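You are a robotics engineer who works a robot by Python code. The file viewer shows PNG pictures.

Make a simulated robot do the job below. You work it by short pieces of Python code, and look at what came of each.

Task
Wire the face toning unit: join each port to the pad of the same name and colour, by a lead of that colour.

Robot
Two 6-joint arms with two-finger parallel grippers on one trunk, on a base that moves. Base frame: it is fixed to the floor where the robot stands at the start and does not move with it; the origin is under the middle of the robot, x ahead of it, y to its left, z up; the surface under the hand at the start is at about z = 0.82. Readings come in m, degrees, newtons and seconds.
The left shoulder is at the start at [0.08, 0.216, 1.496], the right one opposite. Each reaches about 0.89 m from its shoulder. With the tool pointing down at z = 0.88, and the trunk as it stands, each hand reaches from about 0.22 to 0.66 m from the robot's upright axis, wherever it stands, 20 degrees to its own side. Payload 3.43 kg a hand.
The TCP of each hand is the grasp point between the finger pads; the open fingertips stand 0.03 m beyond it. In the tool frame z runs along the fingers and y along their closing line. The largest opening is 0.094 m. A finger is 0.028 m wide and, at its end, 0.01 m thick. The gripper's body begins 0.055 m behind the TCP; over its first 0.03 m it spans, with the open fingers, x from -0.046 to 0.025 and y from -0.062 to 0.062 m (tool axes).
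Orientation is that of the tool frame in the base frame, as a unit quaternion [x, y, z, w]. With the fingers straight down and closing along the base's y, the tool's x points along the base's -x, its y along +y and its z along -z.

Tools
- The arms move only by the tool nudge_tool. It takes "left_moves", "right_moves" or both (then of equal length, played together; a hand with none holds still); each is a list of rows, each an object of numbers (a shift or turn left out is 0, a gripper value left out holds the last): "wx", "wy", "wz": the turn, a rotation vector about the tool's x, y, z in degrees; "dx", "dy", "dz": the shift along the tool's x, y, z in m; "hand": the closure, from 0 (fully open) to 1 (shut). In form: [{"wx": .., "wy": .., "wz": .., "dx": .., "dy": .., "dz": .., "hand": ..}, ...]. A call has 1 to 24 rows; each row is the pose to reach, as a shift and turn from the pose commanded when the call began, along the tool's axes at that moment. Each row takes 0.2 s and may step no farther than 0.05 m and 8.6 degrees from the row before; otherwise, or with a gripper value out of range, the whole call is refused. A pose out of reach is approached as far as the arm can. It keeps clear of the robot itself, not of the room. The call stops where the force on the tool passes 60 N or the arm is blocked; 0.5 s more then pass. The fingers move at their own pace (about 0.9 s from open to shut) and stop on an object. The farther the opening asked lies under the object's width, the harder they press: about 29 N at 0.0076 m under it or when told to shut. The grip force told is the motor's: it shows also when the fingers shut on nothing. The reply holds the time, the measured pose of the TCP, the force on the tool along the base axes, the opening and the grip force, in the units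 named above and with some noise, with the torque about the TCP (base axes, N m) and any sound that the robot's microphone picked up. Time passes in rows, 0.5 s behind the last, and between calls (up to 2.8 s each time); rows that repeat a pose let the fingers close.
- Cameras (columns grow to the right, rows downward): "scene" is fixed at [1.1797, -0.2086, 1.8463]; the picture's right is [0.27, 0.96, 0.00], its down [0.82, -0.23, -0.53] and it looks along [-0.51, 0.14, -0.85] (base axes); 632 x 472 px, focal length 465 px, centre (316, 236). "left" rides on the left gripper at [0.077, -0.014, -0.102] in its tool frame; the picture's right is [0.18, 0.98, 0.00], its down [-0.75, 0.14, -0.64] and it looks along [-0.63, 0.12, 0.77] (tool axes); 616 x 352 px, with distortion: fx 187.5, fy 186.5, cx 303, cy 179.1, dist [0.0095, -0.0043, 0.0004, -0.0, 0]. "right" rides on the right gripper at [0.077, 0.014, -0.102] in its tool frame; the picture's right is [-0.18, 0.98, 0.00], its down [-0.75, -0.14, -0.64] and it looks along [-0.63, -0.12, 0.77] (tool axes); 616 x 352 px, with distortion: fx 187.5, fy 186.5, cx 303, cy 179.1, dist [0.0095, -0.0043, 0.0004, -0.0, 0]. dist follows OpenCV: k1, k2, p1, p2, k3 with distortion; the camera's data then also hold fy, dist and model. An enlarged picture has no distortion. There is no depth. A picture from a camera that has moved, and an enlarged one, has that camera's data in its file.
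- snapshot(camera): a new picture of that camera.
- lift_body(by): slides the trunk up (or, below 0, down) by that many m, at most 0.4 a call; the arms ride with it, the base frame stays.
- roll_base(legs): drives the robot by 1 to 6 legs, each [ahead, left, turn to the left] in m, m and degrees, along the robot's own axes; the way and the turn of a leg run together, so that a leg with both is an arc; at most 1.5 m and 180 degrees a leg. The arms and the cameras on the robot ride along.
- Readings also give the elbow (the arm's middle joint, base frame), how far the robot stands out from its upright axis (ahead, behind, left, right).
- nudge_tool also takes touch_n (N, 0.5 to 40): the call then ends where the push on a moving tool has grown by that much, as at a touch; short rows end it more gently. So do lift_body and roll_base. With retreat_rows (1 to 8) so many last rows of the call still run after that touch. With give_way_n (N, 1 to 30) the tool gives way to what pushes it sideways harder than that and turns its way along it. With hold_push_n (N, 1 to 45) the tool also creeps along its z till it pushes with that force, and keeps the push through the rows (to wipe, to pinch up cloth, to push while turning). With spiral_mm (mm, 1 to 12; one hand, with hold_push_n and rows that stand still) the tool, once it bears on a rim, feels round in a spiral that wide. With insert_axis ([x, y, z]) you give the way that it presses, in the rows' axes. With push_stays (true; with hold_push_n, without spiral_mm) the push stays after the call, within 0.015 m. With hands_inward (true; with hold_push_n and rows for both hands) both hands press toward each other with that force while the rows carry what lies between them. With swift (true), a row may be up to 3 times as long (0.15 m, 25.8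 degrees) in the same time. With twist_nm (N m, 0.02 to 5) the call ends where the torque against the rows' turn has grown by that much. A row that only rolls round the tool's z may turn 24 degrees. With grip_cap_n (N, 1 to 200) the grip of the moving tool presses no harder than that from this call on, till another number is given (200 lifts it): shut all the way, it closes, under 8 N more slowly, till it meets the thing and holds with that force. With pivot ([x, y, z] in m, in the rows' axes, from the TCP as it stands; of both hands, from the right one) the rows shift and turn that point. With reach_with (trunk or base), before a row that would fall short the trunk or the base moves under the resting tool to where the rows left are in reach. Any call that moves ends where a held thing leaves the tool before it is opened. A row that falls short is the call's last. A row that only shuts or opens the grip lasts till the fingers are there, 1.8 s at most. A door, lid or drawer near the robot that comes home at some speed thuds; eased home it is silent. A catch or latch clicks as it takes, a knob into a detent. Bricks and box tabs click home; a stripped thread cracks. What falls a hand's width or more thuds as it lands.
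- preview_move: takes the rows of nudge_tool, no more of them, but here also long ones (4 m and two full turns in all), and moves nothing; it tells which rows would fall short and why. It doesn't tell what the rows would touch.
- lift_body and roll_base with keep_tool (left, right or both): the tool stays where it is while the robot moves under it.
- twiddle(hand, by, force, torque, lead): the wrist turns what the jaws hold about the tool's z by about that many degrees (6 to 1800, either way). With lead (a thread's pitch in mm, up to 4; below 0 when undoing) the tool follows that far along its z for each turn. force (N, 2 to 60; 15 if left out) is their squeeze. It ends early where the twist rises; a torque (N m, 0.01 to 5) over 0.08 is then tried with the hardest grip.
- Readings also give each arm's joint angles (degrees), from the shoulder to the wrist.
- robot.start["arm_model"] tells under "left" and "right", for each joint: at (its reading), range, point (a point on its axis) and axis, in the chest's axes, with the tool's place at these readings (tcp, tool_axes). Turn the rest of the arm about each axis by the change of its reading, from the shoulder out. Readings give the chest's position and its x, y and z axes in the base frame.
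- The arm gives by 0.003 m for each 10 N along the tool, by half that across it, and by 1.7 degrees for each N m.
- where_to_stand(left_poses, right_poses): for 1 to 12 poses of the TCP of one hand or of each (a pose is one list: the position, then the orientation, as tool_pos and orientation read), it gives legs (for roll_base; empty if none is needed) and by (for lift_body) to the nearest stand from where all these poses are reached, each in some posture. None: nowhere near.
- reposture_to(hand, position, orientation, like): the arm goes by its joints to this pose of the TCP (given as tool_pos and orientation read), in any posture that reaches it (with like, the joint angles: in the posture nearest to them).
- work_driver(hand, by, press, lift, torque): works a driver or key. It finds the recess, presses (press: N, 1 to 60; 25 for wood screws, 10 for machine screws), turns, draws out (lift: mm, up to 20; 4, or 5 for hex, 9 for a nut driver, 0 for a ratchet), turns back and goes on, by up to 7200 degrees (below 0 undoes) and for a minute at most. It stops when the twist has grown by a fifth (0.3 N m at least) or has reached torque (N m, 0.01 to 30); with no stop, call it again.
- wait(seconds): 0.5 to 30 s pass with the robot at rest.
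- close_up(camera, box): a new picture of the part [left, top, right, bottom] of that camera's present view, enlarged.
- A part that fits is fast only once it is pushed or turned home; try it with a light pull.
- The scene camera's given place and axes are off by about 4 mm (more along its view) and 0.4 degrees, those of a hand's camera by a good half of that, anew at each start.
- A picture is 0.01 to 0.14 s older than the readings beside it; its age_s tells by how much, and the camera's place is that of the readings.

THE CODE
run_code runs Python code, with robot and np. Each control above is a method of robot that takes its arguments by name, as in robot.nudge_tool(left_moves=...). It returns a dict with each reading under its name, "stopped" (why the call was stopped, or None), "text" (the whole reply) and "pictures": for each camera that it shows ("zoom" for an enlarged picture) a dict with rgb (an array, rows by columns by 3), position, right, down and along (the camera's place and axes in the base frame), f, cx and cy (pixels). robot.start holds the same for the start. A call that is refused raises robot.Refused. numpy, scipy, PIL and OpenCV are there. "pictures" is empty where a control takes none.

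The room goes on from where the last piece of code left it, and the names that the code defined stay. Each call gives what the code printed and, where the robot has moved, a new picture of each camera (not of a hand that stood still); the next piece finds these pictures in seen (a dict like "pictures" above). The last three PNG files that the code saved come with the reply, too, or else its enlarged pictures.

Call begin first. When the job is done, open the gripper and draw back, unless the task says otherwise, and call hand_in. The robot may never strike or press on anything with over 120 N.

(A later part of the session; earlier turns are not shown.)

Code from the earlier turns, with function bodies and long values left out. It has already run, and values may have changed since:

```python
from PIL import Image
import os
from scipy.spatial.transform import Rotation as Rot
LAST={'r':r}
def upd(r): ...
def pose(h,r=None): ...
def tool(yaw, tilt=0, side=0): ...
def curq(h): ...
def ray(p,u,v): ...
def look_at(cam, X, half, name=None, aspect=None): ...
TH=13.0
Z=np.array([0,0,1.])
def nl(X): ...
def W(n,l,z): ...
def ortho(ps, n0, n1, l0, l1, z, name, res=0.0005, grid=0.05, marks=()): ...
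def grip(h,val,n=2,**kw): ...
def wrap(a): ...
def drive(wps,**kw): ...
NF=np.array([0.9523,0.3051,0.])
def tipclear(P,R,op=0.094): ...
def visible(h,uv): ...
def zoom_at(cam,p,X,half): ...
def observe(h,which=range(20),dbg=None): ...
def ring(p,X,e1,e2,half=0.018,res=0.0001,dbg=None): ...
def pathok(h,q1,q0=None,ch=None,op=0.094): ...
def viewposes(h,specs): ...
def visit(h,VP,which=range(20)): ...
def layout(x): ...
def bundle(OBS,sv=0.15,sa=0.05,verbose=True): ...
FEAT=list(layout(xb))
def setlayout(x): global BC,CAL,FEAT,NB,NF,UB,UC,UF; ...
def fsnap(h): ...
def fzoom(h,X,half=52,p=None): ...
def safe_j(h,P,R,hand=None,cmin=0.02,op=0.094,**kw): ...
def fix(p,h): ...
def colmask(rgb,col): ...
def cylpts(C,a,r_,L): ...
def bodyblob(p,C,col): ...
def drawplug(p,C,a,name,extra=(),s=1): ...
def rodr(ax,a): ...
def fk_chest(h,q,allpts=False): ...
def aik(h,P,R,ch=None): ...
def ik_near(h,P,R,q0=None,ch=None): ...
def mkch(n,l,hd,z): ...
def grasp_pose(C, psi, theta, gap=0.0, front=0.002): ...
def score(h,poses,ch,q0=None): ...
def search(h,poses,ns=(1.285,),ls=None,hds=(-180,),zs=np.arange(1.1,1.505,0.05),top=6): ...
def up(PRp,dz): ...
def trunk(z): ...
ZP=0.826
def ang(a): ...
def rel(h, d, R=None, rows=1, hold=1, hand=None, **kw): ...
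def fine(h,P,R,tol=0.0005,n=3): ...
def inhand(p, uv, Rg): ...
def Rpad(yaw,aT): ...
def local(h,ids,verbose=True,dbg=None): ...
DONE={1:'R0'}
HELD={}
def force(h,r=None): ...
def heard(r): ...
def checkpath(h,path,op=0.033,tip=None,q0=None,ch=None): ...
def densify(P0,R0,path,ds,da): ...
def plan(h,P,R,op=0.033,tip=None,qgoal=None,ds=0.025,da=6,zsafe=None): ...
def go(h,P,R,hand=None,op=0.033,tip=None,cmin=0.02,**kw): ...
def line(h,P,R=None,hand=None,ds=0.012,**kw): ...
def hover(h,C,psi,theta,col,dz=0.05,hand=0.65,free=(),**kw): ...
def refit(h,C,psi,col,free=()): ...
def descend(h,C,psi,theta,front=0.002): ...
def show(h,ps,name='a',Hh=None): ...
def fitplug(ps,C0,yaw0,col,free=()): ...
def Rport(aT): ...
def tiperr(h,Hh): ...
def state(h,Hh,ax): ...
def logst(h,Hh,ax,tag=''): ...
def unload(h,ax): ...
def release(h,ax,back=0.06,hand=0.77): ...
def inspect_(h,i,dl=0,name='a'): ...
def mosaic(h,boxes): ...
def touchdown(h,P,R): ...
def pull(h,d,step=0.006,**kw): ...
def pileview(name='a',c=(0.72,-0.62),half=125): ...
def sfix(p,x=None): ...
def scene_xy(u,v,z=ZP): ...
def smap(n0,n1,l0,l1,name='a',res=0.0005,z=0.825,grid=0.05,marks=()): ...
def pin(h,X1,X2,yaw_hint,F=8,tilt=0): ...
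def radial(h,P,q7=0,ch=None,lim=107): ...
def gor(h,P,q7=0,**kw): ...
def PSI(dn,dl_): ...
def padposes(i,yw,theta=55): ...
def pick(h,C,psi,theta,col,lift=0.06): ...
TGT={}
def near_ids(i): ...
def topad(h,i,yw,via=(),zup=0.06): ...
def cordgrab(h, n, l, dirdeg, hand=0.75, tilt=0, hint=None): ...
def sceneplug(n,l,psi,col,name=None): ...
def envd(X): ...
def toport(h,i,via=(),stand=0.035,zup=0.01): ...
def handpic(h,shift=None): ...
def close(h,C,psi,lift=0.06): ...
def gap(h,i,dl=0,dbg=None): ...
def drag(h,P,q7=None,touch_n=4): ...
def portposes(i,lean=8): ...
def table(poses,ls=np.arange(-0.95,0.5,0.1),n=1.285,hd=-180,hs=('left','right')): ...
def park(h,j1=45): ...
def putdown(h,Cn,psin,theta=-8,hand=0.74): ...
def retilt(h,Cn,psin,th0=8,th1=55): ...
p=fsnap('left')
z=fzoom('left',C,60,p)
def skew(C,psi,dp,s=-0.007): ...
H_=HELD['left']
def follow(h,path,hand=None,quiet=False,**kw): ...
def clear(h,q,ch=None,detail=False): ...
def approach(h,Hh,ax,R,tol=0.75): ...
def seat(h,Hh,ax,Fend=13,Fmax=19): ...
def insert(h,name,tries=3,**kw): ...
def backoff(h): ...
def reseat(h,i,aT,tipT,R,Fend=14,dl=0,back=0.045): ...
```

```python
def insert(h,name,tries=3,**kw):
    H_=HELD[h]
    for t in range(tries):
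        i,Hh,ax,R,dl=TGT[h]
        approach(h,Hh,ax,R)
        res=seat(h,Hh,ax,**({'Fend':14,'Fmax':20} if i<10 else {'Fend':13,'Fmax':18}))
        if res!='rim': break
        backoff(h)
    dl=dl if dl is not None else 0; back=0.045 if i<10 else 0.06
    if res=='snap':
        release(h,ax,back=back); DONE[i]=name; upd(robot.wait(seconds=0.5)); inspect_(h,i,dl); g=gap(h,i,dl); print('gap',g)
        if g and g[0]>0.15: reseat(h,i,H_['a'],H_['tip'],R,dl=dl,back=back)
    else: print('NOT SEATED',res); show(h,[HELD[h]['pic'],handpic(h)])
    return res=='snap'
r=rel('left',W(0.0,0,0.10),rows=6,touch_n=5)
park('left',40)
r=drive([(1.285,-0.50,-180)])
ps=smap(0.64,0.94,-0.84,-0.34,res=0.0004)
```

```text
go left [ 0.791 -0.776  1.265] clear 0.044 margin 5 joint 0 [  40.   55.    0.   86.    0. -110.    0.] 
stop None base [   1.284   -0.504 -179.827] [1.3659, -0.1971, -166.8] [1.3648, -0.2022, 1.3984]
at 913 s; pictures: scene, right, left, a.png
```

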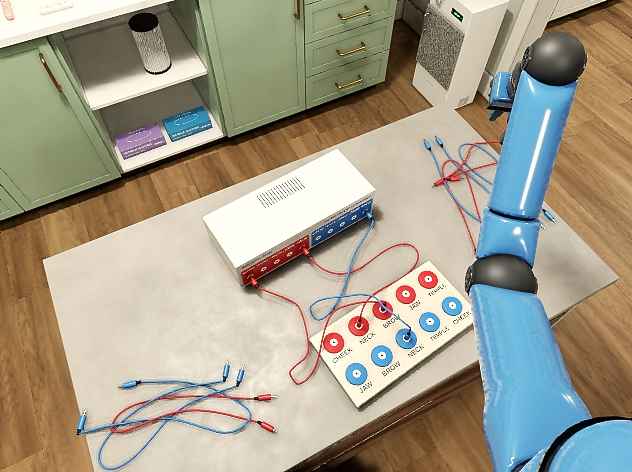

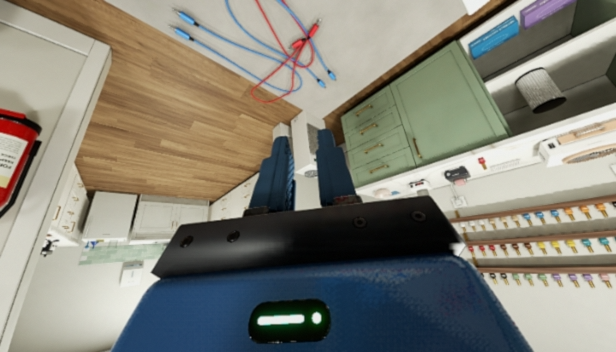

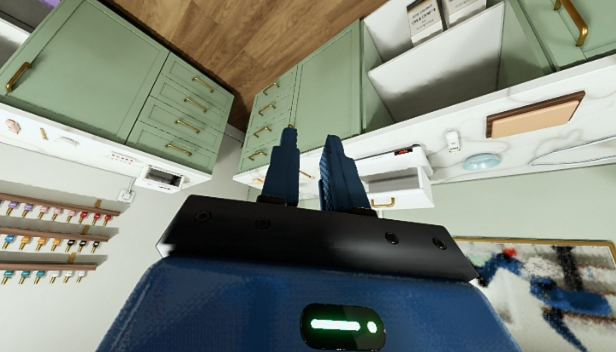

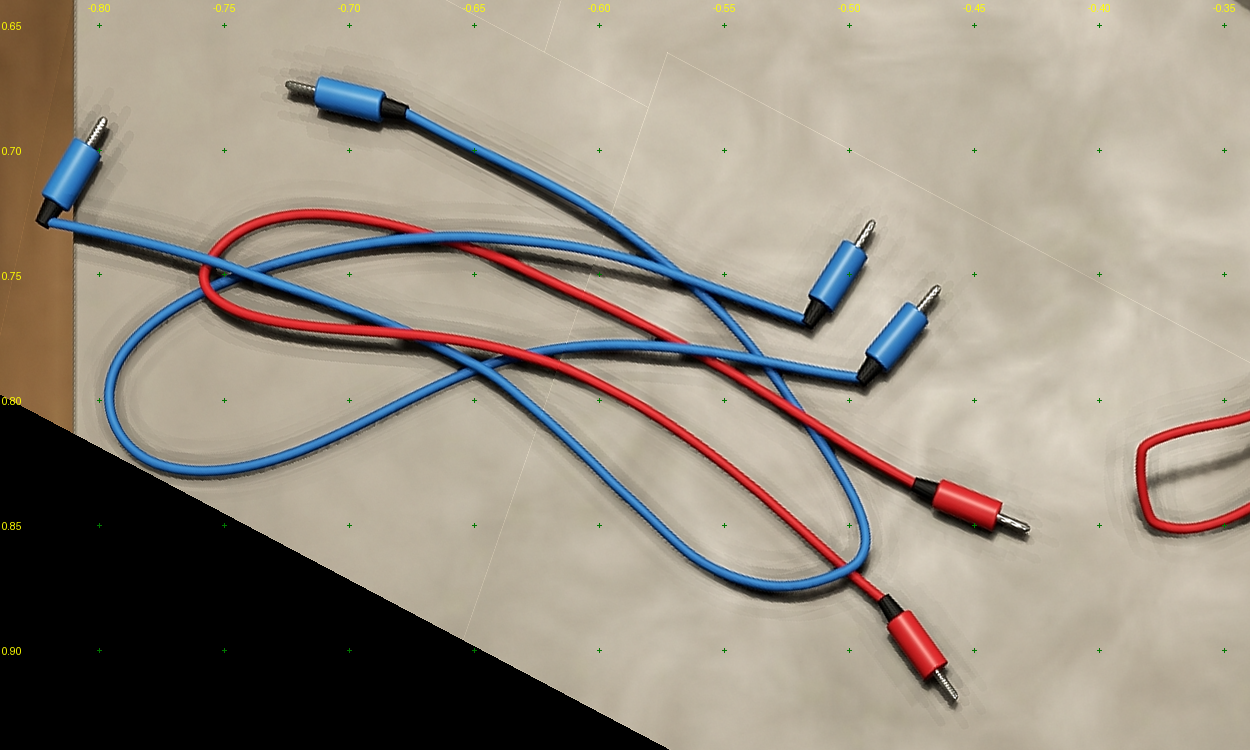

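```python
C,psi=W(0.748,-0.504,ZP),PSI(-0.85,0.53)
g=grasp_pose(C,psi,-8); search('right',[g,up(g,0.05)],top=2)
C,psi=hover('right',C,psi,-8,'blue',hand=0.72)
```

```text
right sc 2.00 base 1.28 -0.50 -180 z 1.40 margin 17 clear 0.084 [-29.  22.   0.  71.  -7. -89.  61.]
right sc 2.00 base 1.28 -0.50 -180 z 1.45 margin 26 clear 0.084 [-29.  23.   0.  59.  -7. -79.  62.]
go right [ 0.754 -0.507  0.904] clear 0.050 margin 5 joint 0 [-29.  22.   0.  80.  -7. -98.  60.] 
plug [ 0.7499 -0.5045  0.826 ] psi 160.0 fit 0.13
at 922 s; pictures: scene, right, a.png
```

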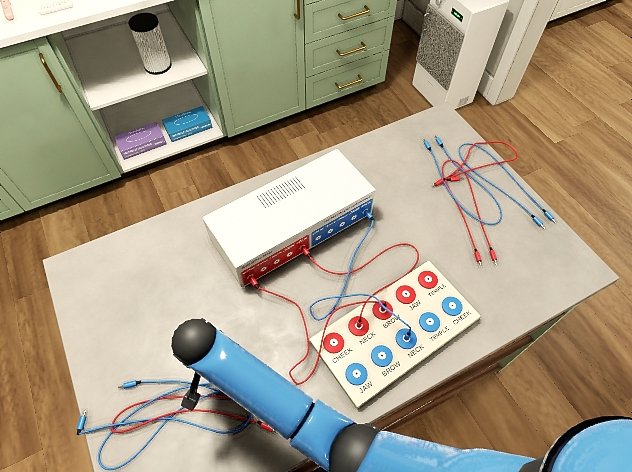

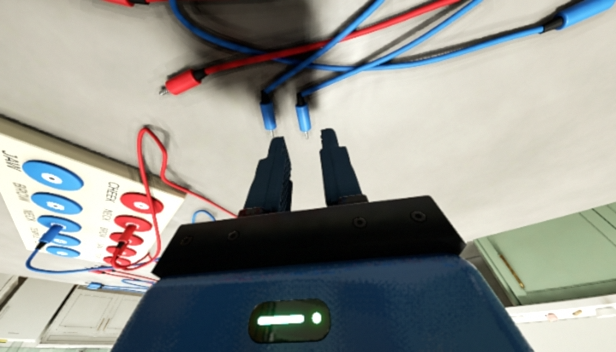

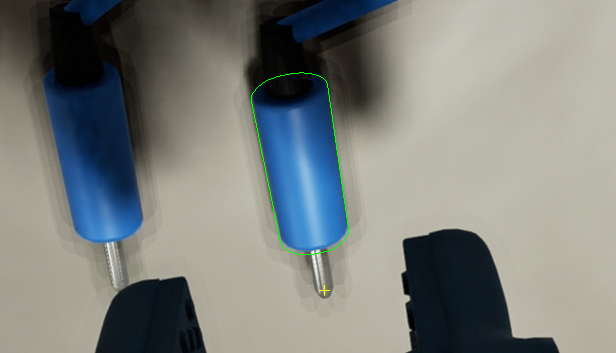

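```python
pick('right',C,psi,-8,'blue',lift=0.03)
R=Rport(HELD['right']['a'])
r=line('right',W(0.70,-0.44,0.895),R,ds=0.008,touch_n=4)
ps=smap(0.64,0.94,-0.84,-0.40,'b',res=0.0005)
```

```text
touch True err mm [-0.3  1.   0.5] [ 0.6 -0.2  1.8]
refit shift mm [ 0.1 -0.8  0. ] dpsi 0.6 fit 0.41
open 0.0107 tip [-0.0292  0.      0.0301]
lifted: open 0.0107 [ 0.1 -0.5  0. ] None
at 935 s; pictures: scene, right, a.png, b.png
```

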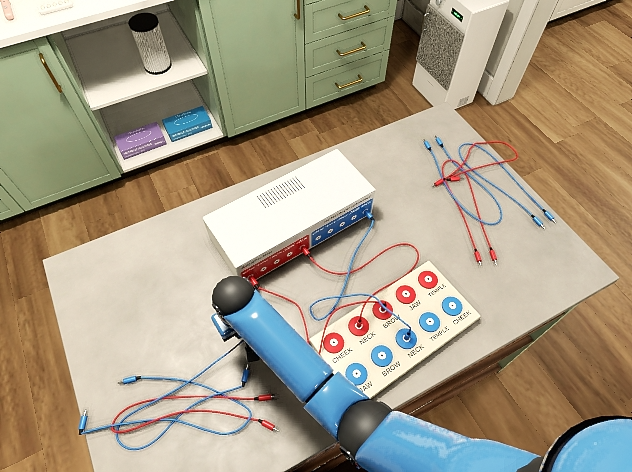

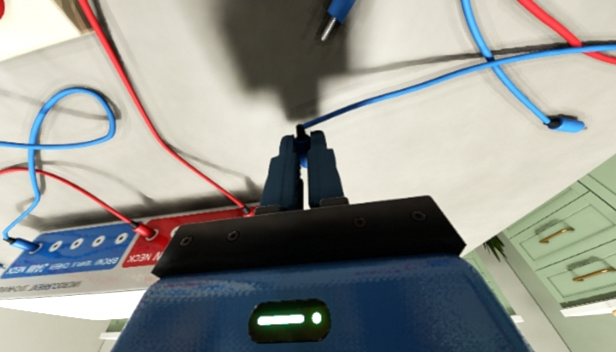

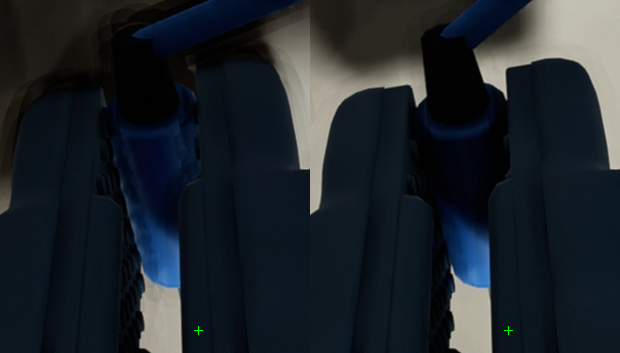

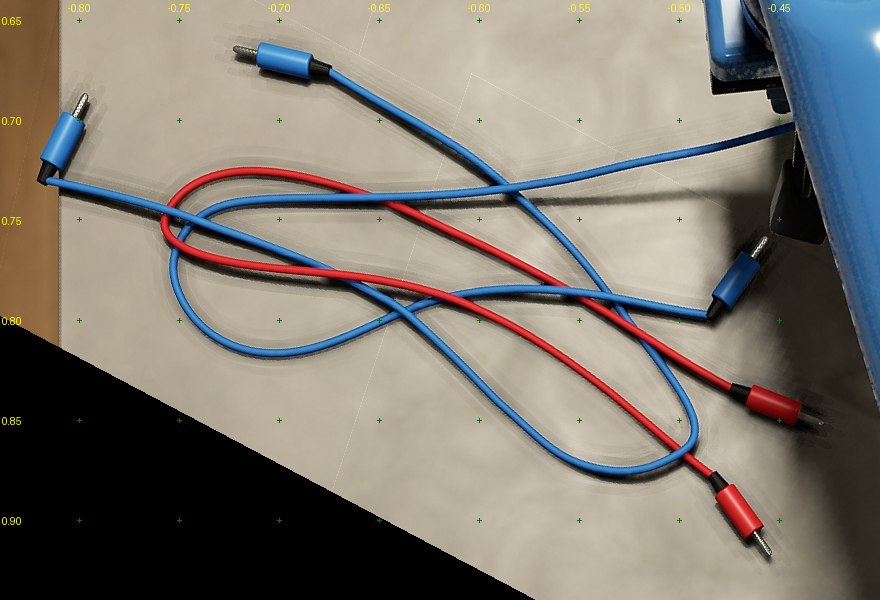

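```python
r=line('right',W(0.68,-0.40,0.95),R,ds=0.008,touch_n=4)
r=line('right',W(0.67,-0.22,0.975),R,ds=0.009,touch_n=4)
ps=smap(0.62,0.94,-0.84,-0.34,'b',res=0.0006)
```

```text
at 947 s; pictures: scene, right, b.png
```

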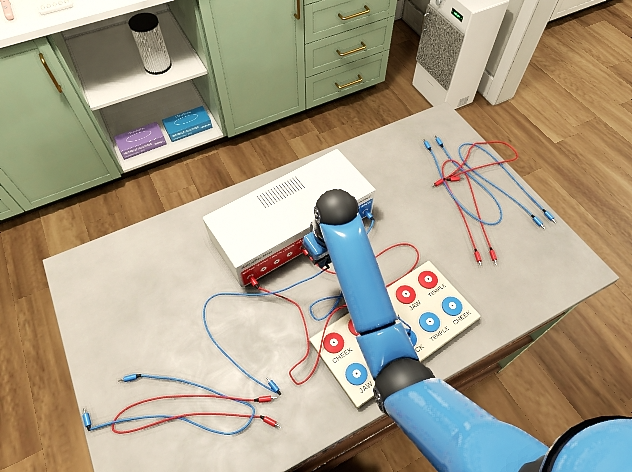

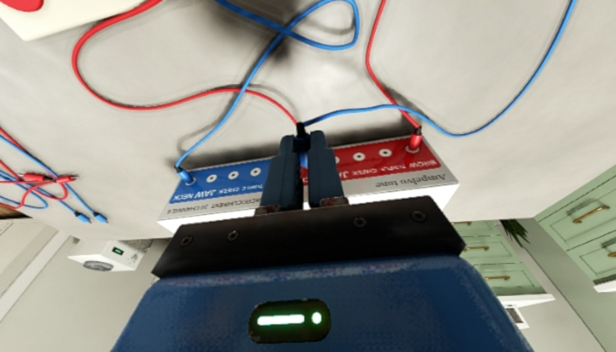

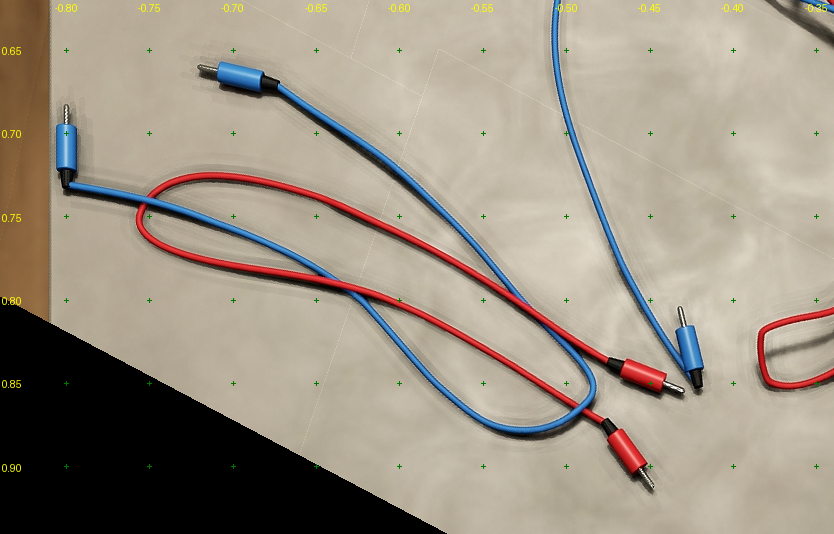

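```python
r=upd(robot.lift_body(by=-0.05,keep_tool='right'))
toport('right',15,stand=0.025,zup=0.03)
```

```text
go right [ 0.619 -0.166  0.915] clear 0.025 margin 6 line 0 [ 12.  38.   0.  64.   2. -94. -18.] 
 local [(17, np.float64(8.14)), (13, np.float64(8.11)), (18, np.float64(8.14)), (12, np.float64(8.12)), (11, np.float64(8.12))] offset nlz mm [ 0.2429  0.761  -0.4607] rms 0.7
at 953 s; pictures: scene, right, left, a.png
```

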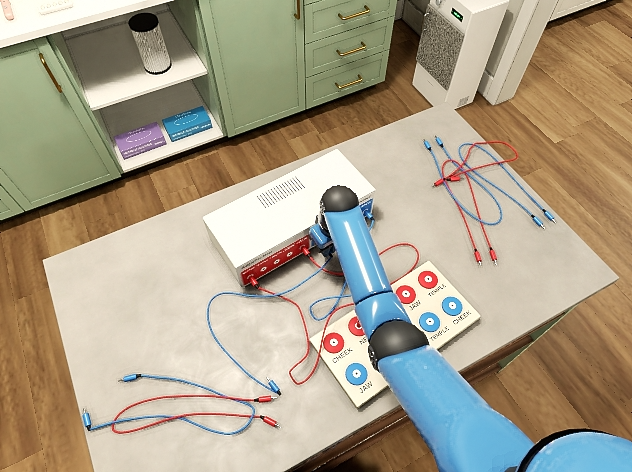

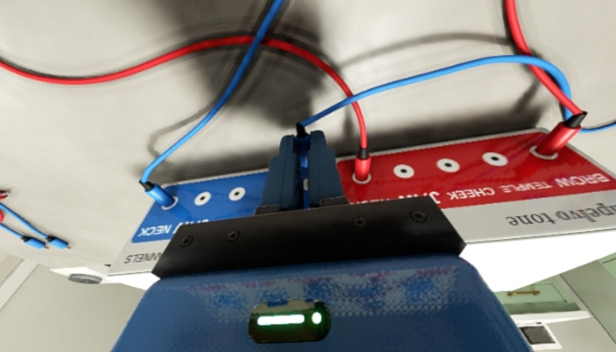

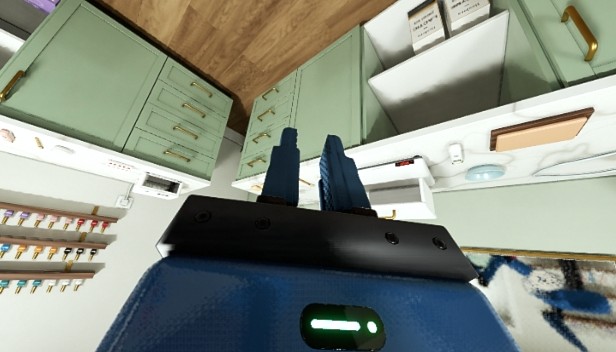

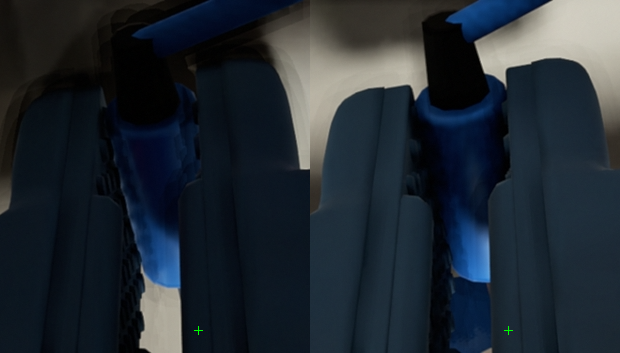

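```python
H_=HELD['right']; t=np.radians(3.5); H_['a']=np.array([-np.cos(t),0,np.sin(t)]); H_['tip']=H_['tip']+np.array([0.0003,0,-0.0004])
i,Hh,ax,R,dl=TGT['right']; R=Rport(H_['a']); TGT['right']=(i,Hh,ax,R,dl)
line('right',Hh+NF*0.008-R@H_['tip'],R,touch_n=4)
insert('right','B3')
```

```text
start(1) depth -5.1 lat [-0.   0.3 -0.7] Fax -0.2 Flat [-0.   0.3 -0.2] open 0.0107  
 first depth 4.3 lat [ 0.  -0.  -0.2] Fax -1.0 Flat [ 0.1 -1.  -1.4] open 0.0107 STOP 
  5.6/2N 9.3/3N 10.4/4N 11.3/7N 12.0/9N 12.4/10N 15.4/8N*SNAP 15.5/10N 15.4/14N | lat [ 0.1 -0.9 -0.5] Flat 2.8
 unloaded [ 2.73  0.84 -1.41]
 released None [ 0.2 -0.1  0. ]
gap (0.38, 60)
11.3/5N 11.4/8N 10.5/10N 10.5/16N
 unloaded [1.26 1.83 0.06]
 released None [ 0.  -0.3  0.4]
gap (-0.1, 59)
at 986 s; pictures: scene, right, a.png
```

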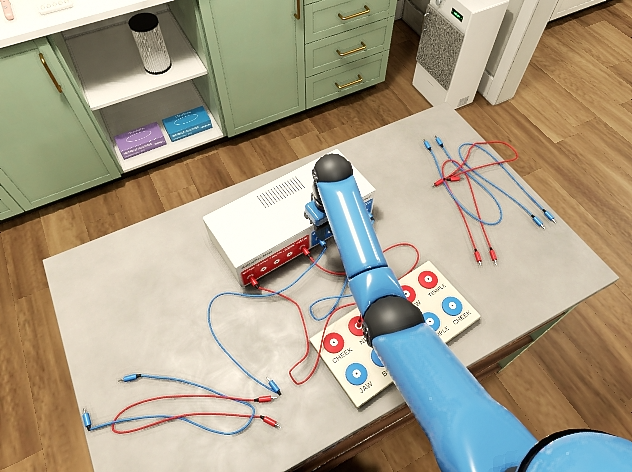

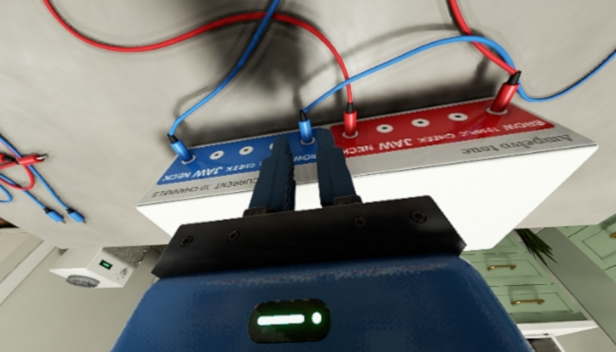

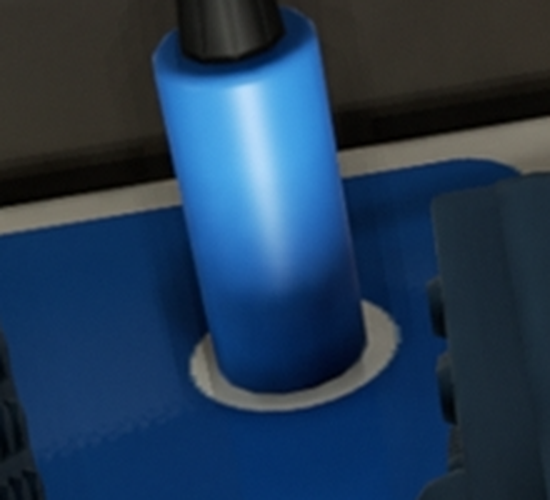

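```python
def reseat_port(h,i):
    t=np.radians(3); aT=np.array([-np.cos(t),0,np.sin(t)]); tipT=np.array([-0.031,0,0.0265]); R=Rport(aT); P=FEAT[i]-NF*0.011-R@tipT
    go(h,P+Z*0.055+NF*0.01,R,hand=0.76); upd(robot.wait(seconds=0.5)); dl,ob=local(h,near_ids(i)); dl=0 if dl is None else dl
    print('before',gap(h,i,dl)); reseat(h,i,aT,tipT,R,dl=dl,back=0.06,Fend=13)
reseat_port('right',10)
r=rel('right',W(0.03,0,0.03),rows=3); os.replace('a.png','c.png')
trunk(1.42)
go('right',W(0.79,-0.43,0.93),tool(TH+180,3),hand=0.3,op=0.07); upd(robot.wait(seconds=0.5))
p=fsnap('right'); z=fzoom('right',W(0.82,-0.43,ZP),75,p); ortho([p,z],0.74,0.90,-0.52,-0.33,0.824,'a',res=0.00025,grid=0.02)
```

```text
Traceback (most recent call last):
  File "code115", line 6, in <module>
    reseat_port('right',10)
    ~~~~~~~~~~~^^^^^^^^^^^^
  File "code115", line 4, in reseat_port
    go(h,P+Z*0.055+NF*0.01,R,hand=0.76); upd(robot.wait(seconds=0.5)); dl,ob=local(h,near_ids(i)); dl=0 if dl is None else dl
    ~~^^^^^^^^^^^^^^^^^^^^^^^^^^^^^^^^^
  File "code49", line 37, in go
    c=plan(h,P,R,op,tip,**kw); assert c[1]>cmin,('clearance',c[1])
                                      ^^^^^^^^^
AssertionError: ('clearance', np.float64(0.015752815831161837))
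at 986 s; pictures: none, as the robot has not moved
```

```python
print(clear('right',curq('right'),detail=True),tipclear(*pose('right'),0.033))
def reseat_port(h,i):
    t=np.radians(3); aT=np.array([-np.cos(t),0,np.sin(t)]); tipT=np.array([-0.031,0,0.0265]); R=Rport(aT); P=FEAT[i]-NF*0.011-R@tipT
    go(h,P+Z*0.06+NF*0.012,R,hand=0.76,cmin=0.012); upd(robot.wait(seconds=0.5)); dl,ob=local(h,near_ids(i)); dl=0 if dl is None else dl
    print('before',gap(h,i,dl)); reseat(h,i,aT,tipT,R,dl=dl,back=0.06,Fend=13)
reseat_port('right',10)
r=rel('right',W(0.03,0,0.02),rows=3); os.replace('a.png','c.png')
trunk(1.44)
go('right',W(0.79,-0.43,0.93),tool(TH+180,3),hand=0.3,op=0.07); upd(robot.wait(seconds=0.5))
p=fsnap('right'); z=fzoom('right',W(0.82,-0.43,ZP),75,p); ortho([p,z],0.74,0.90,-0.52,-0.33,0.824,'a',res=0.00025,grid=0.02)
```

```text
{'upper': np.float64(0.2257408850794282), 'fore': np.float64(0.1776276866823125), 'wrist': np.float64(0.09784524365026485), 'hand': np.float64(0.07556485961681793), 'self': np.float64(0.2774643473140906)} 0.015746271907834133
go right [ 0.611 -0.364  0.944] clear 0.016 margin 13 line 0 [  -8.   42.    0.   62.   -0. -102.    2.] 
 local [(12, np.float64(8.12)), (13, np.float64(8.13)), (16, np.float64(8.19)), (17, np.float64(8.2)), (18, np.float64(8.22))] offset nlz mm [-0.6993 -0.2217 -0.005 ] rms 0.58
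before (0.12, 58)
9.5/5N 10.2/9N 10.2/11N 12.5/15N
 unloaded [ 2.58 -0.33 -0.25]
 released None [0.4 0.8 0.8]
gap (-0.25, 59)
go right [ 0.791 -0.43   0.932] clear 0.077 margin 6 line 0 [ -20.   12.    0.   92.   -1. -101.   19.]
at 1010 s; pictures: scene, right, left, c.png, a.png
```

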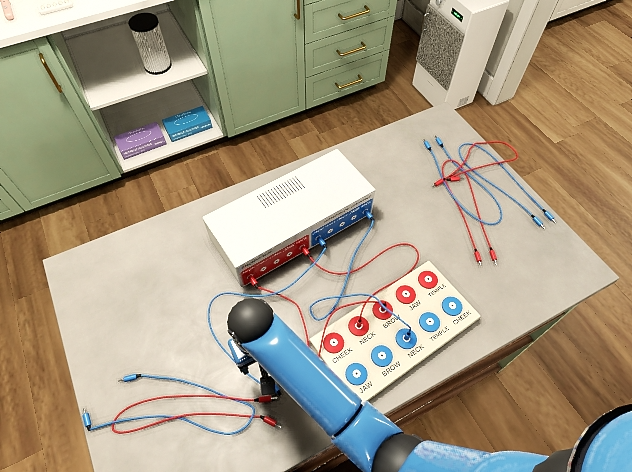

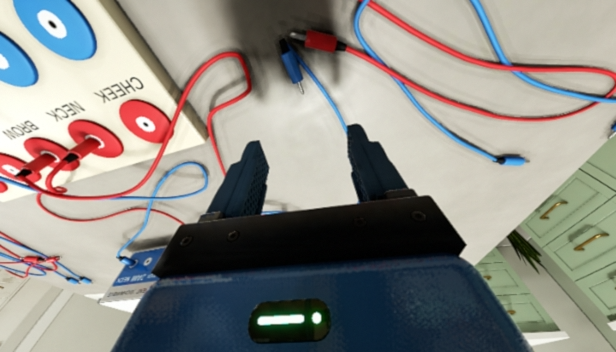

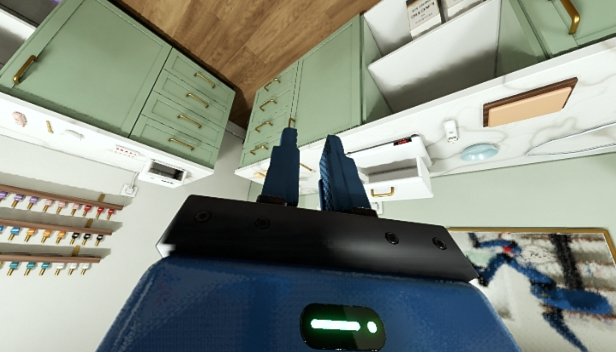

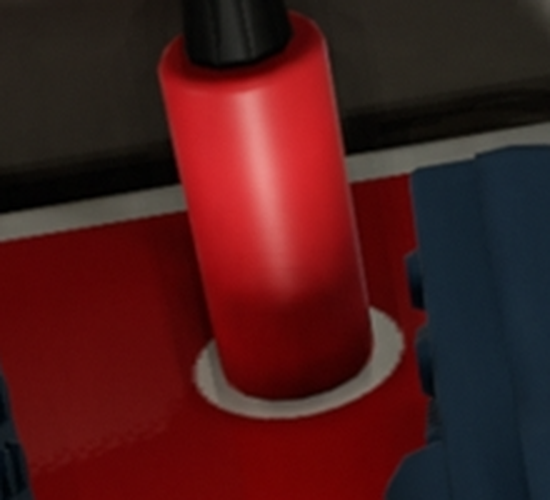

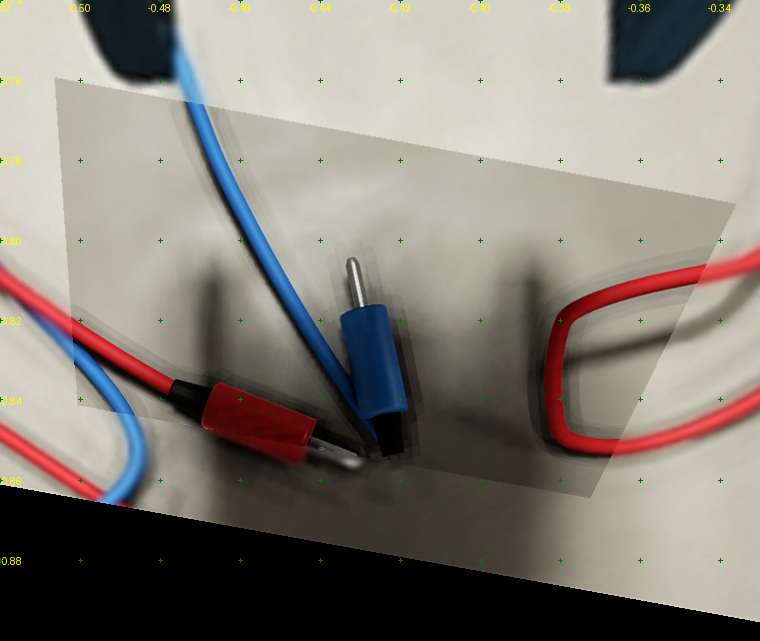

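```python
for d in ((1,0),(0.9,0.4),(0.7,0.7),(0.3,0.95),(0.8,-0.6)):
    g=grasp_pose(W(0.80,-0.45,ZP),PSI(*d),55); print(d); table([g,up(g,0.05)])
```

```text
(1, 0)
left 
right 
(0.9, 0.4)
left 
right 
(0.7, 0.7)
left  -0.65:1.5(z1.25-1.25)
right  -0.95:1.3(z1.35-1.35)
(0.3, 0.95)
left  -0.85:2.0(z1.15-1.15) -0.75:2.0(z1.20-1.30) -0.65:2.0(z1.25-1.35) -0.55:2.0(z1.30-1.40) -0.45:2.0(z1.40-1.45) -0.35:1.9(z1.45-1.45)
right  -0.95:2.0(z1.35-1.40) -0.85:2.0(z1.45-1.45) -0.75:1.6(z1.45-1.45)
(0.8, -0.6)
left 
right
at 1010 s; pictures: none, as the robot has not moved
```

```python
cordgrab('right',0.772,-0.468,24,hand=0.76)
ims=[]
for k in range(3):
    pull('right',W(-0.018,-0.010,0.002 if k==0 else 0),step=0.003)
    p=fsnap('right'); z=fzoom('right',W(0.81,-0.44,ZP),100,p); ims.append(ortho([p,z],0.74,0.88,-0.51,-0.37,0.824,None,res=0.0004))
Image.fromarray(np.hstack(ims)).save('a.png')
```

```text
go right [ 0.77  -0.467  0.91 ] clear 0.060 margin 15 line 0 [-23.  19.   0.  78.   0. -97.  -1.] 
touch True [ 0.7726 -0.4667  0.8509]
cord open 0.0028
pull [ 0.754 -0.478  0.853] [0.  0.5 0.4] open 0.0028 None 
pull [ 0.736 -0.489  0.853] [-0.5 -0.2  0.1] open 0.0028 None 
pull [ 0.719 -0.497  0.854] [ 0.2  0.9 -0.3] open 0.0028 None
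at 1023 s; pictures: scene, right, a.png
```

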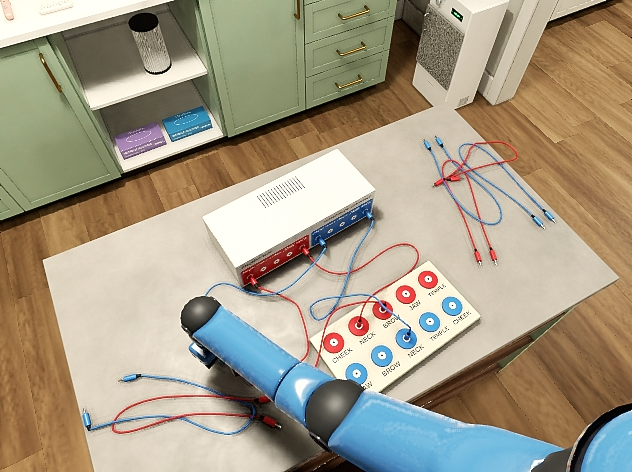

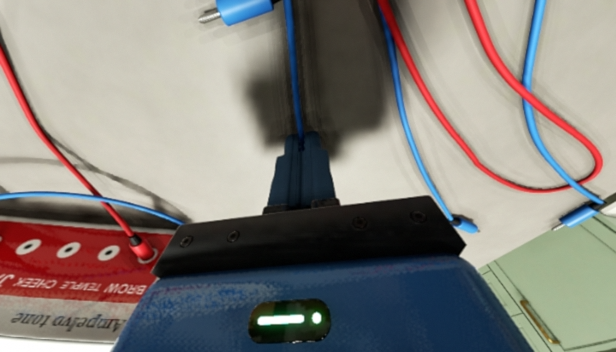

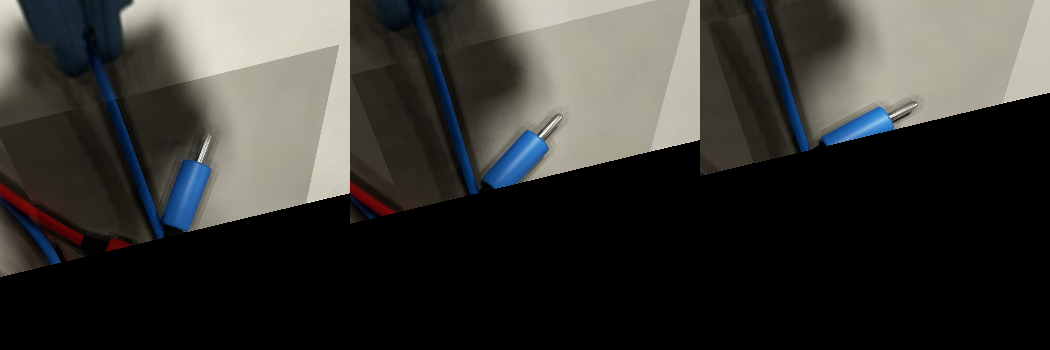

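```python
pull('right',W(-0.008,-0.004,-0.002),step=0.003)
grip('right',0.78,3); r=rel('right',[0,0,0.07],rows=8,touch_n=4)
gor('right',W(0.75,-0.25,1.12),0); park('right',40)
ps=smap(0.64,0.94,-0.62,-0.32,'a',res=0.0005)
```

```text
pull [ 0.711 -0.504  0.852] [ 0.2  0.2 -0.5] open 0.0028 None 
go right [ 0.75  -0.246  1.119] clear 0.082 margin 9 line 0 [   5.   11.    0.  125.    1. -106.   -0.] 
go right [0.703 0.133 1.306] clear 0.132 margin 4 joint 0 [  40.   55.    0.   85.    0. -110.    0.]
at 1037 s; pictures: scene, right, a.png
```

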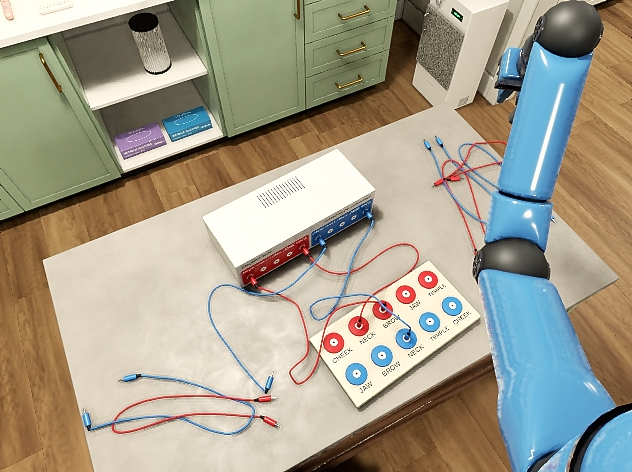

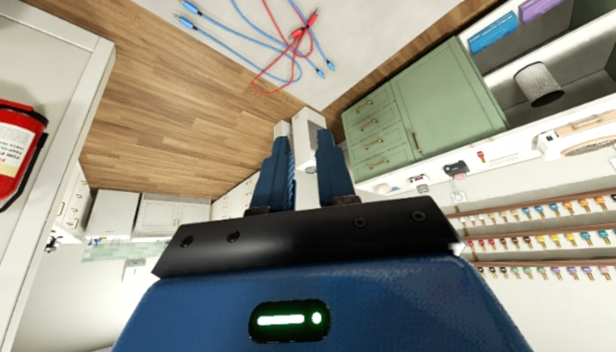

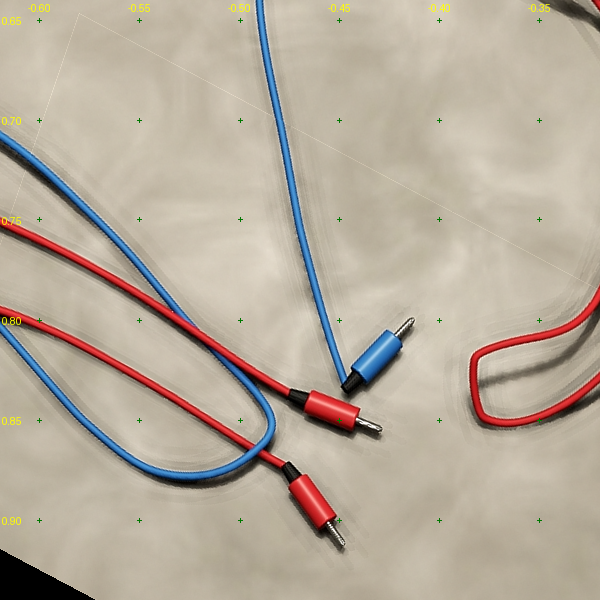

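```python
C,psi=W(0.818,-0.431,ZP),PSI(-0.72,0.69); g=grasp_pose(C,psi,55); o=search('left',[up(g,0.05),g],top=3)
trunk(1.40)
C,psi=hover('left',C,psi,55,'blue',hand=0.66)
```

```text
left sc 2.00 base 1.28 -0.50 -180 z 1.45 margin 16 clear 0.043 [-32.  -9.   0.  93.  20. -31. 156.]
left sc 1.76 base 1.28 -0.50 -180 z 1.40 margin 11 clear 0.043 [-32. -10.   0. 103.  16. -40. 161.]
left sc 1.61 base 1.28 -0.50 -180 z 1.50 margin 9 clear 0.043 [-32.  -6.   0.  81.  27. -23. 148.]
go left [ 0.835 -0.447  0.897] clear 0.046 margin 6 joint 0 [-32. -10.   0. 102.  16. -39. 160.] 
plug [ 0.8257 -0.4244  0.826 ] psi 148.8 fit 0.06
at 1052 s; pictures: scene, right, left, a.png
```

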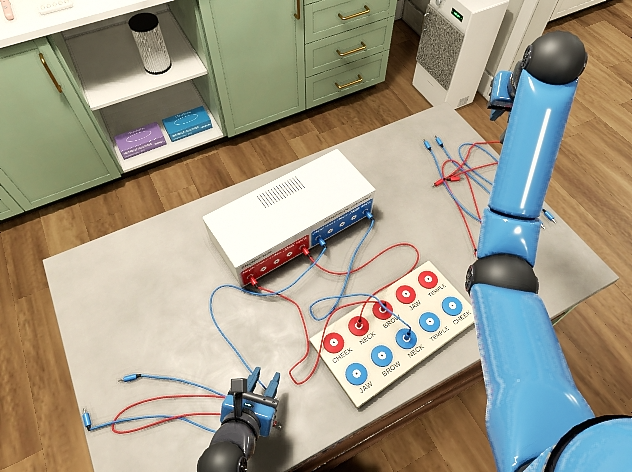

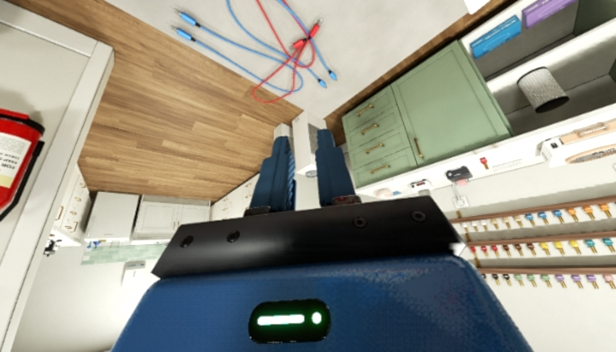

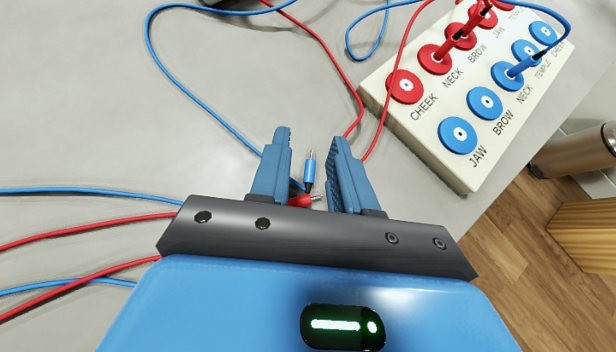

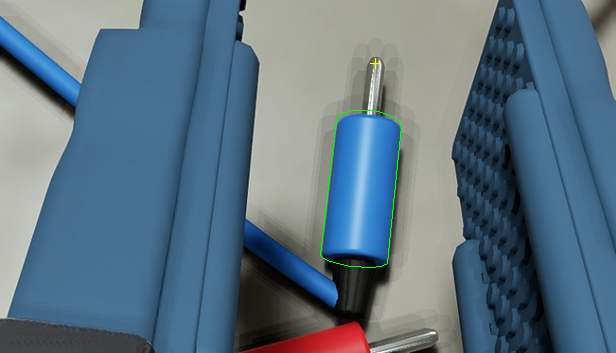

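```python
def pick(h,C,psi,theta,col,lift=0.06,front=None,hand=None):
    front=front or (0.003 if theta>30 else 0.0028)
    if hand is not None: grip(h,hand,2)
    e=descend(h,C,psi,theta,front=front)
    assert abs(e[2])<1.9,'touched at the wrong height'
    p=fzoom(h,C,52)
    try:
        C1,a,d,er=fitplug([p],C,psi,col); print('refit shift mm',np.round(nl(C1-C)*1000,1),'dpsi %.1f fit %.2f'%(wrap(ang(a)-psi),er))
        if er<0.4 and np.linalg.norm(C1-C)<0.004: C,psi=C1,ang(a)
    except Exception as ex: print('no refit')
    close(h,C,psi,lift)
    assert 0.009<LAST['r'][h+'_opening']<0.0125,'bad grip'
pick('left',C,psi,55,'blue',lift=0.08,hand=0.75)
H_=HELD['left']; R=Rpad(TH+160,H_['a'])
go('left',W(0.70,-0.45,0.98)-R@H_['tip'],R,op=0.012,tip=H_['tip'],ds=0.02,da=6)
r=drive([(1.37,-0.2,-180)])
topad('left',6,-20,via=[W(0.81,-0.165,0.98)],zup=0.07)
```

```text
touch True err mm [-0.  0.  1.] [ 0.4 -0.1  1.4]
refit shift mm [0.  0.5 0. ] dpsi 0.1 fit 0.06
open 0.0108 tip [0.01   0.     0.0539]
lifted: open 0.0108 [-0.1  0.6  0.1] None
go left [ 0.722 -0.456  1.029] clear 0.045 margin 13 line 0 [-31.  17.   0. 104.  -6. -86.   9.] 
stop None base [   1.371   -0.201 -179.88 ] [1.3829, 0.1152, -167.1] [1.3814, 0.1122, 1.4023]
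go left [ 0.832 -0.173  1.031] clear 0.059 margin 27 line 0 [-30.  13.   0. 110.  -6. -88.   9.] 
go left [ 0.908 -0.197  0.967] clear 0.044 margin 28 line 0 [-33.  -2.   0. 116.  -8. -80.  12.] 
 local [(6, np.float64(8.09)), (5, np.float64(8.1)), (0, np.float64(8.11)), (8, np.float64(8.14)), (9, np.float64(8.13))] offset nlz mm [ 0.9753 -1.2243  0.2693] rms 0.38
at 1078 s; pictures: scene, right, left, a.png
```

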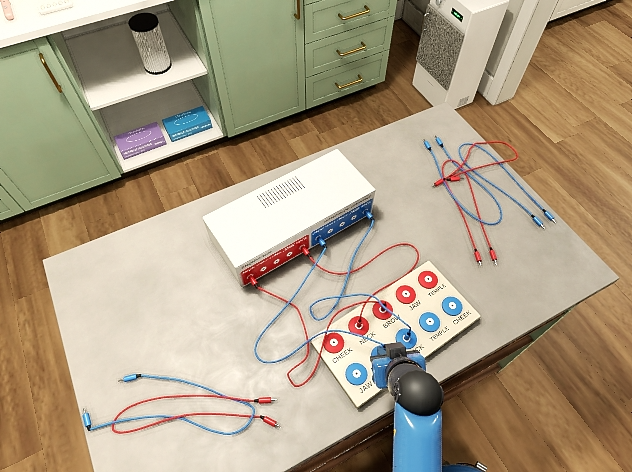

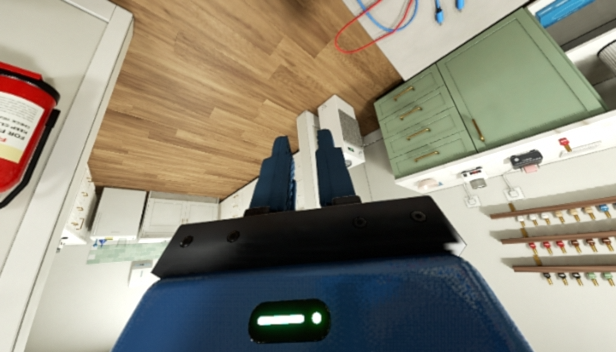

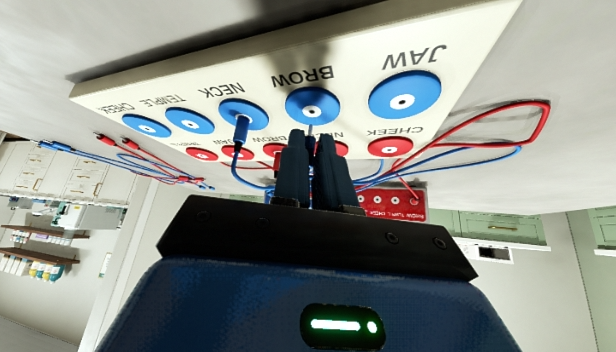

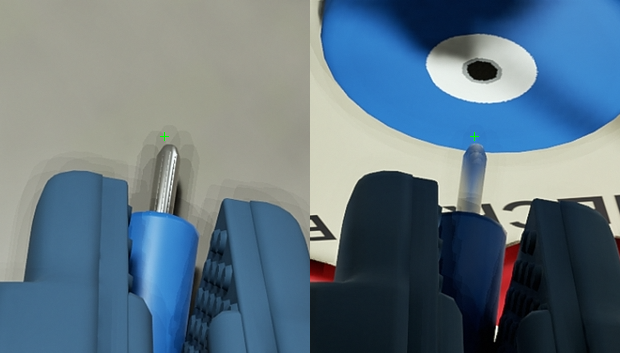

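```python
def set_tip(h,u,v):
    H_=HELD[h]; p=H_['pic']; bT=np.cross(H_['a'],[0,1,0]); o,d=ray(p,u+150,v); o=p['R'].T@(o-p['P']); d=p['R'].T@d
    T=o+d*((H_['tip']-o)@bT)/(d@bT); print('tip',H_['tip'],'->',T); H_['tip']=T
set_tip('left',169,145)
insert('left','B3')
```

```text
tip [0.01   0.     0.0539] -> [0.0093 0.0007 0.0529]
 start(2) depth -4.7 lat [0.5 0.4 0. ] Fax -0.3 Flat [-0.1 -0.3  0. ] open 0.0107  
 first depth 0.8 lat [0.1 1.4 0. ] Fax 0.3 Flat [ 0.2 -0.9  0. ] open 0.0107 STOP 
  3.3/1N 2.6/2N 5.1/4N 7.7/4N 10.1/8N 10.3/9N 13.1/8N 13.3/8N*SNAP 13.4/13N 13.4/15N | lat [-0.3 -1.2  0. ] Flat 1.8
 unloaded [-1.33 -0.22  0.53]
 released None [-0.6  0.1  0.7]
gap (-0.16, 57)
at 1098 s; pictures: scene, left, a.png
```

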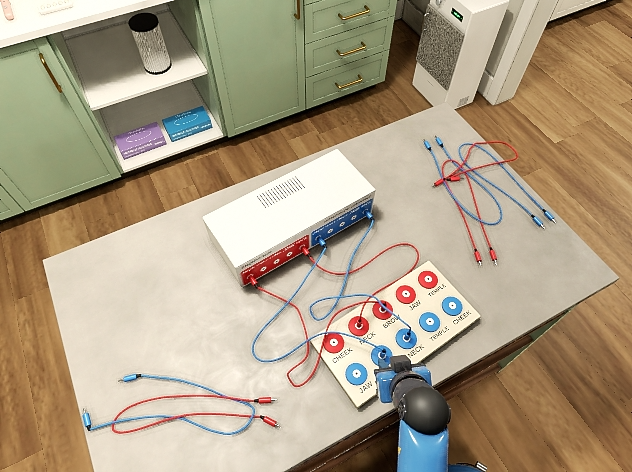

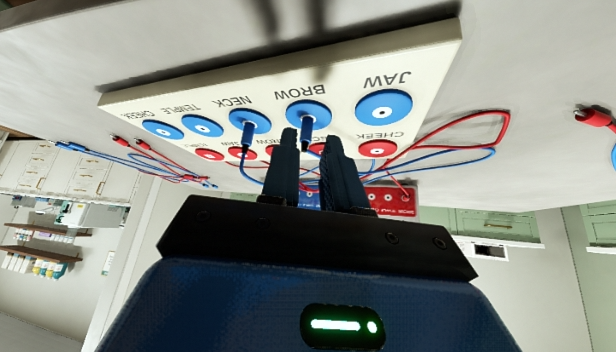

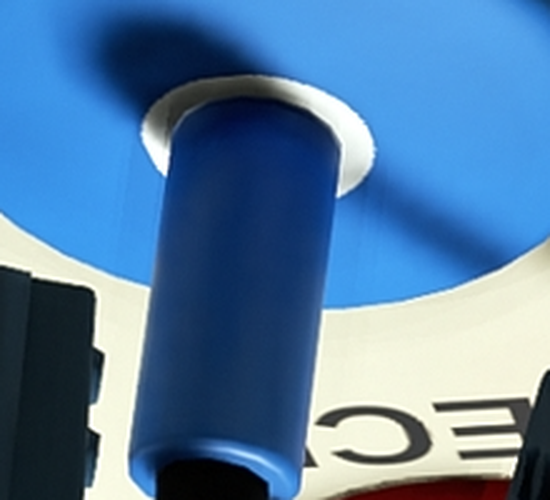

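```python
r=rel('left',W(0.0,0,0.10),rows=6,touch_n=5)
park('left',40)
r=drive([(1.285,-0.56,-180)]); trunk(1.47)
ps=smap(0.64,0.94,-0.84,-0.34,res=0.0006)
```

```text
go left [ 0.795 -0.838  1.268] clear 0.046 margin 5 joint 0 [  40.   55.    0.   85.   -0. -110.    0.] 
stop None base [   1.283   -0.571 -179.65 ] [1.382, -0.267, -166.8] [1.379, -0.268, 1.4015]
at 1112 s; pictures: scene, right, left, a.png
```

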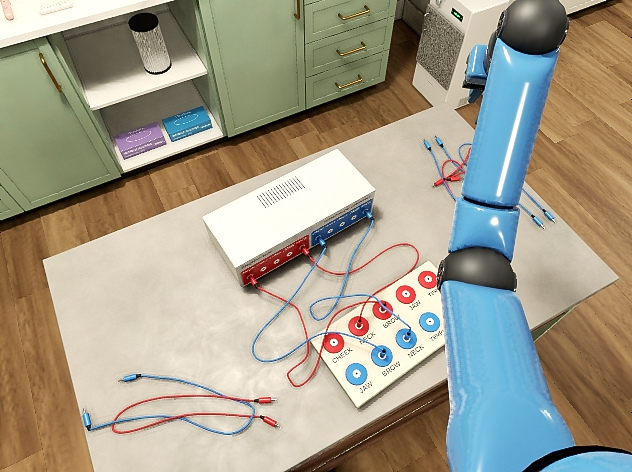

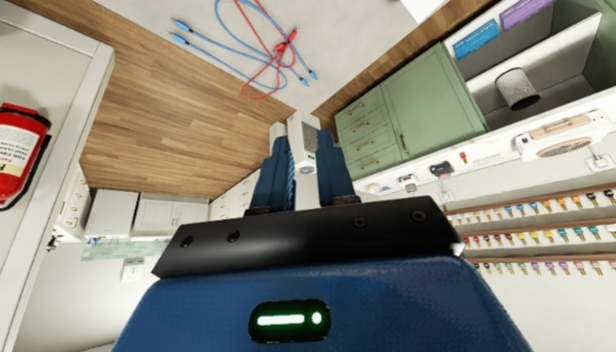

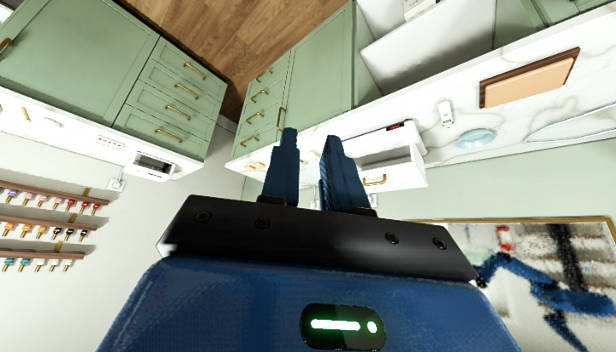

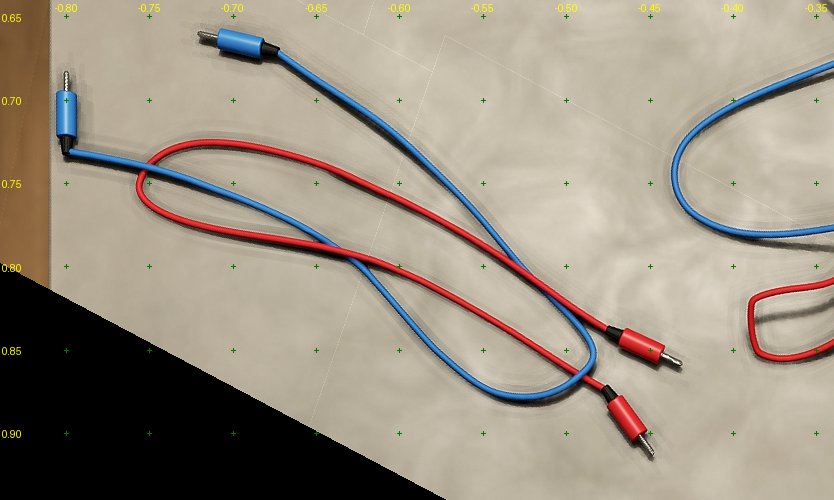

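```python
pin('left',(0.732,-0.648),(0.7425,-0.652),TH+90,F=12)
cordgrab('right',0.878,-0.527,90,hand=0.76,hint=TH+270)
r=drag('right',W(0.92,-0.46,0.92),-55)
if not r['stopped']: r=drag('right',W(0.94,-0.37,0.98),-40)
z=look_at('scene',W(0.80,-0.58,0.83),85,'a')
```

```text
go left [ 0.735 -0.65   0.911] clear 0.060 margin 6 joint 0 [-16.  22.   0.  69.  -0. -91. -95.] 
pin height 0.0040999999999999925
pin 0.0037000000000000366 [ 2.02 -0.07 10.39] None
go right [ 0.88  -0.528  0.908] clear 0.049 margin 5 joint 0 [-28.   2.   0.  96.   0. -97. -62.] 
touch True [ 0.877  -0.5252  0.8508]
cord open 0.0030
drag [ 0.919 -0.461  0.919] [ 0.  -1.  -0.9] open 0.0030 
drag [ 0.94  -0.37   0.981] [ 0.1 -0.6 -0.5] open 0.0030
at 1151 s; pictures: scene, right, left, a.png
```

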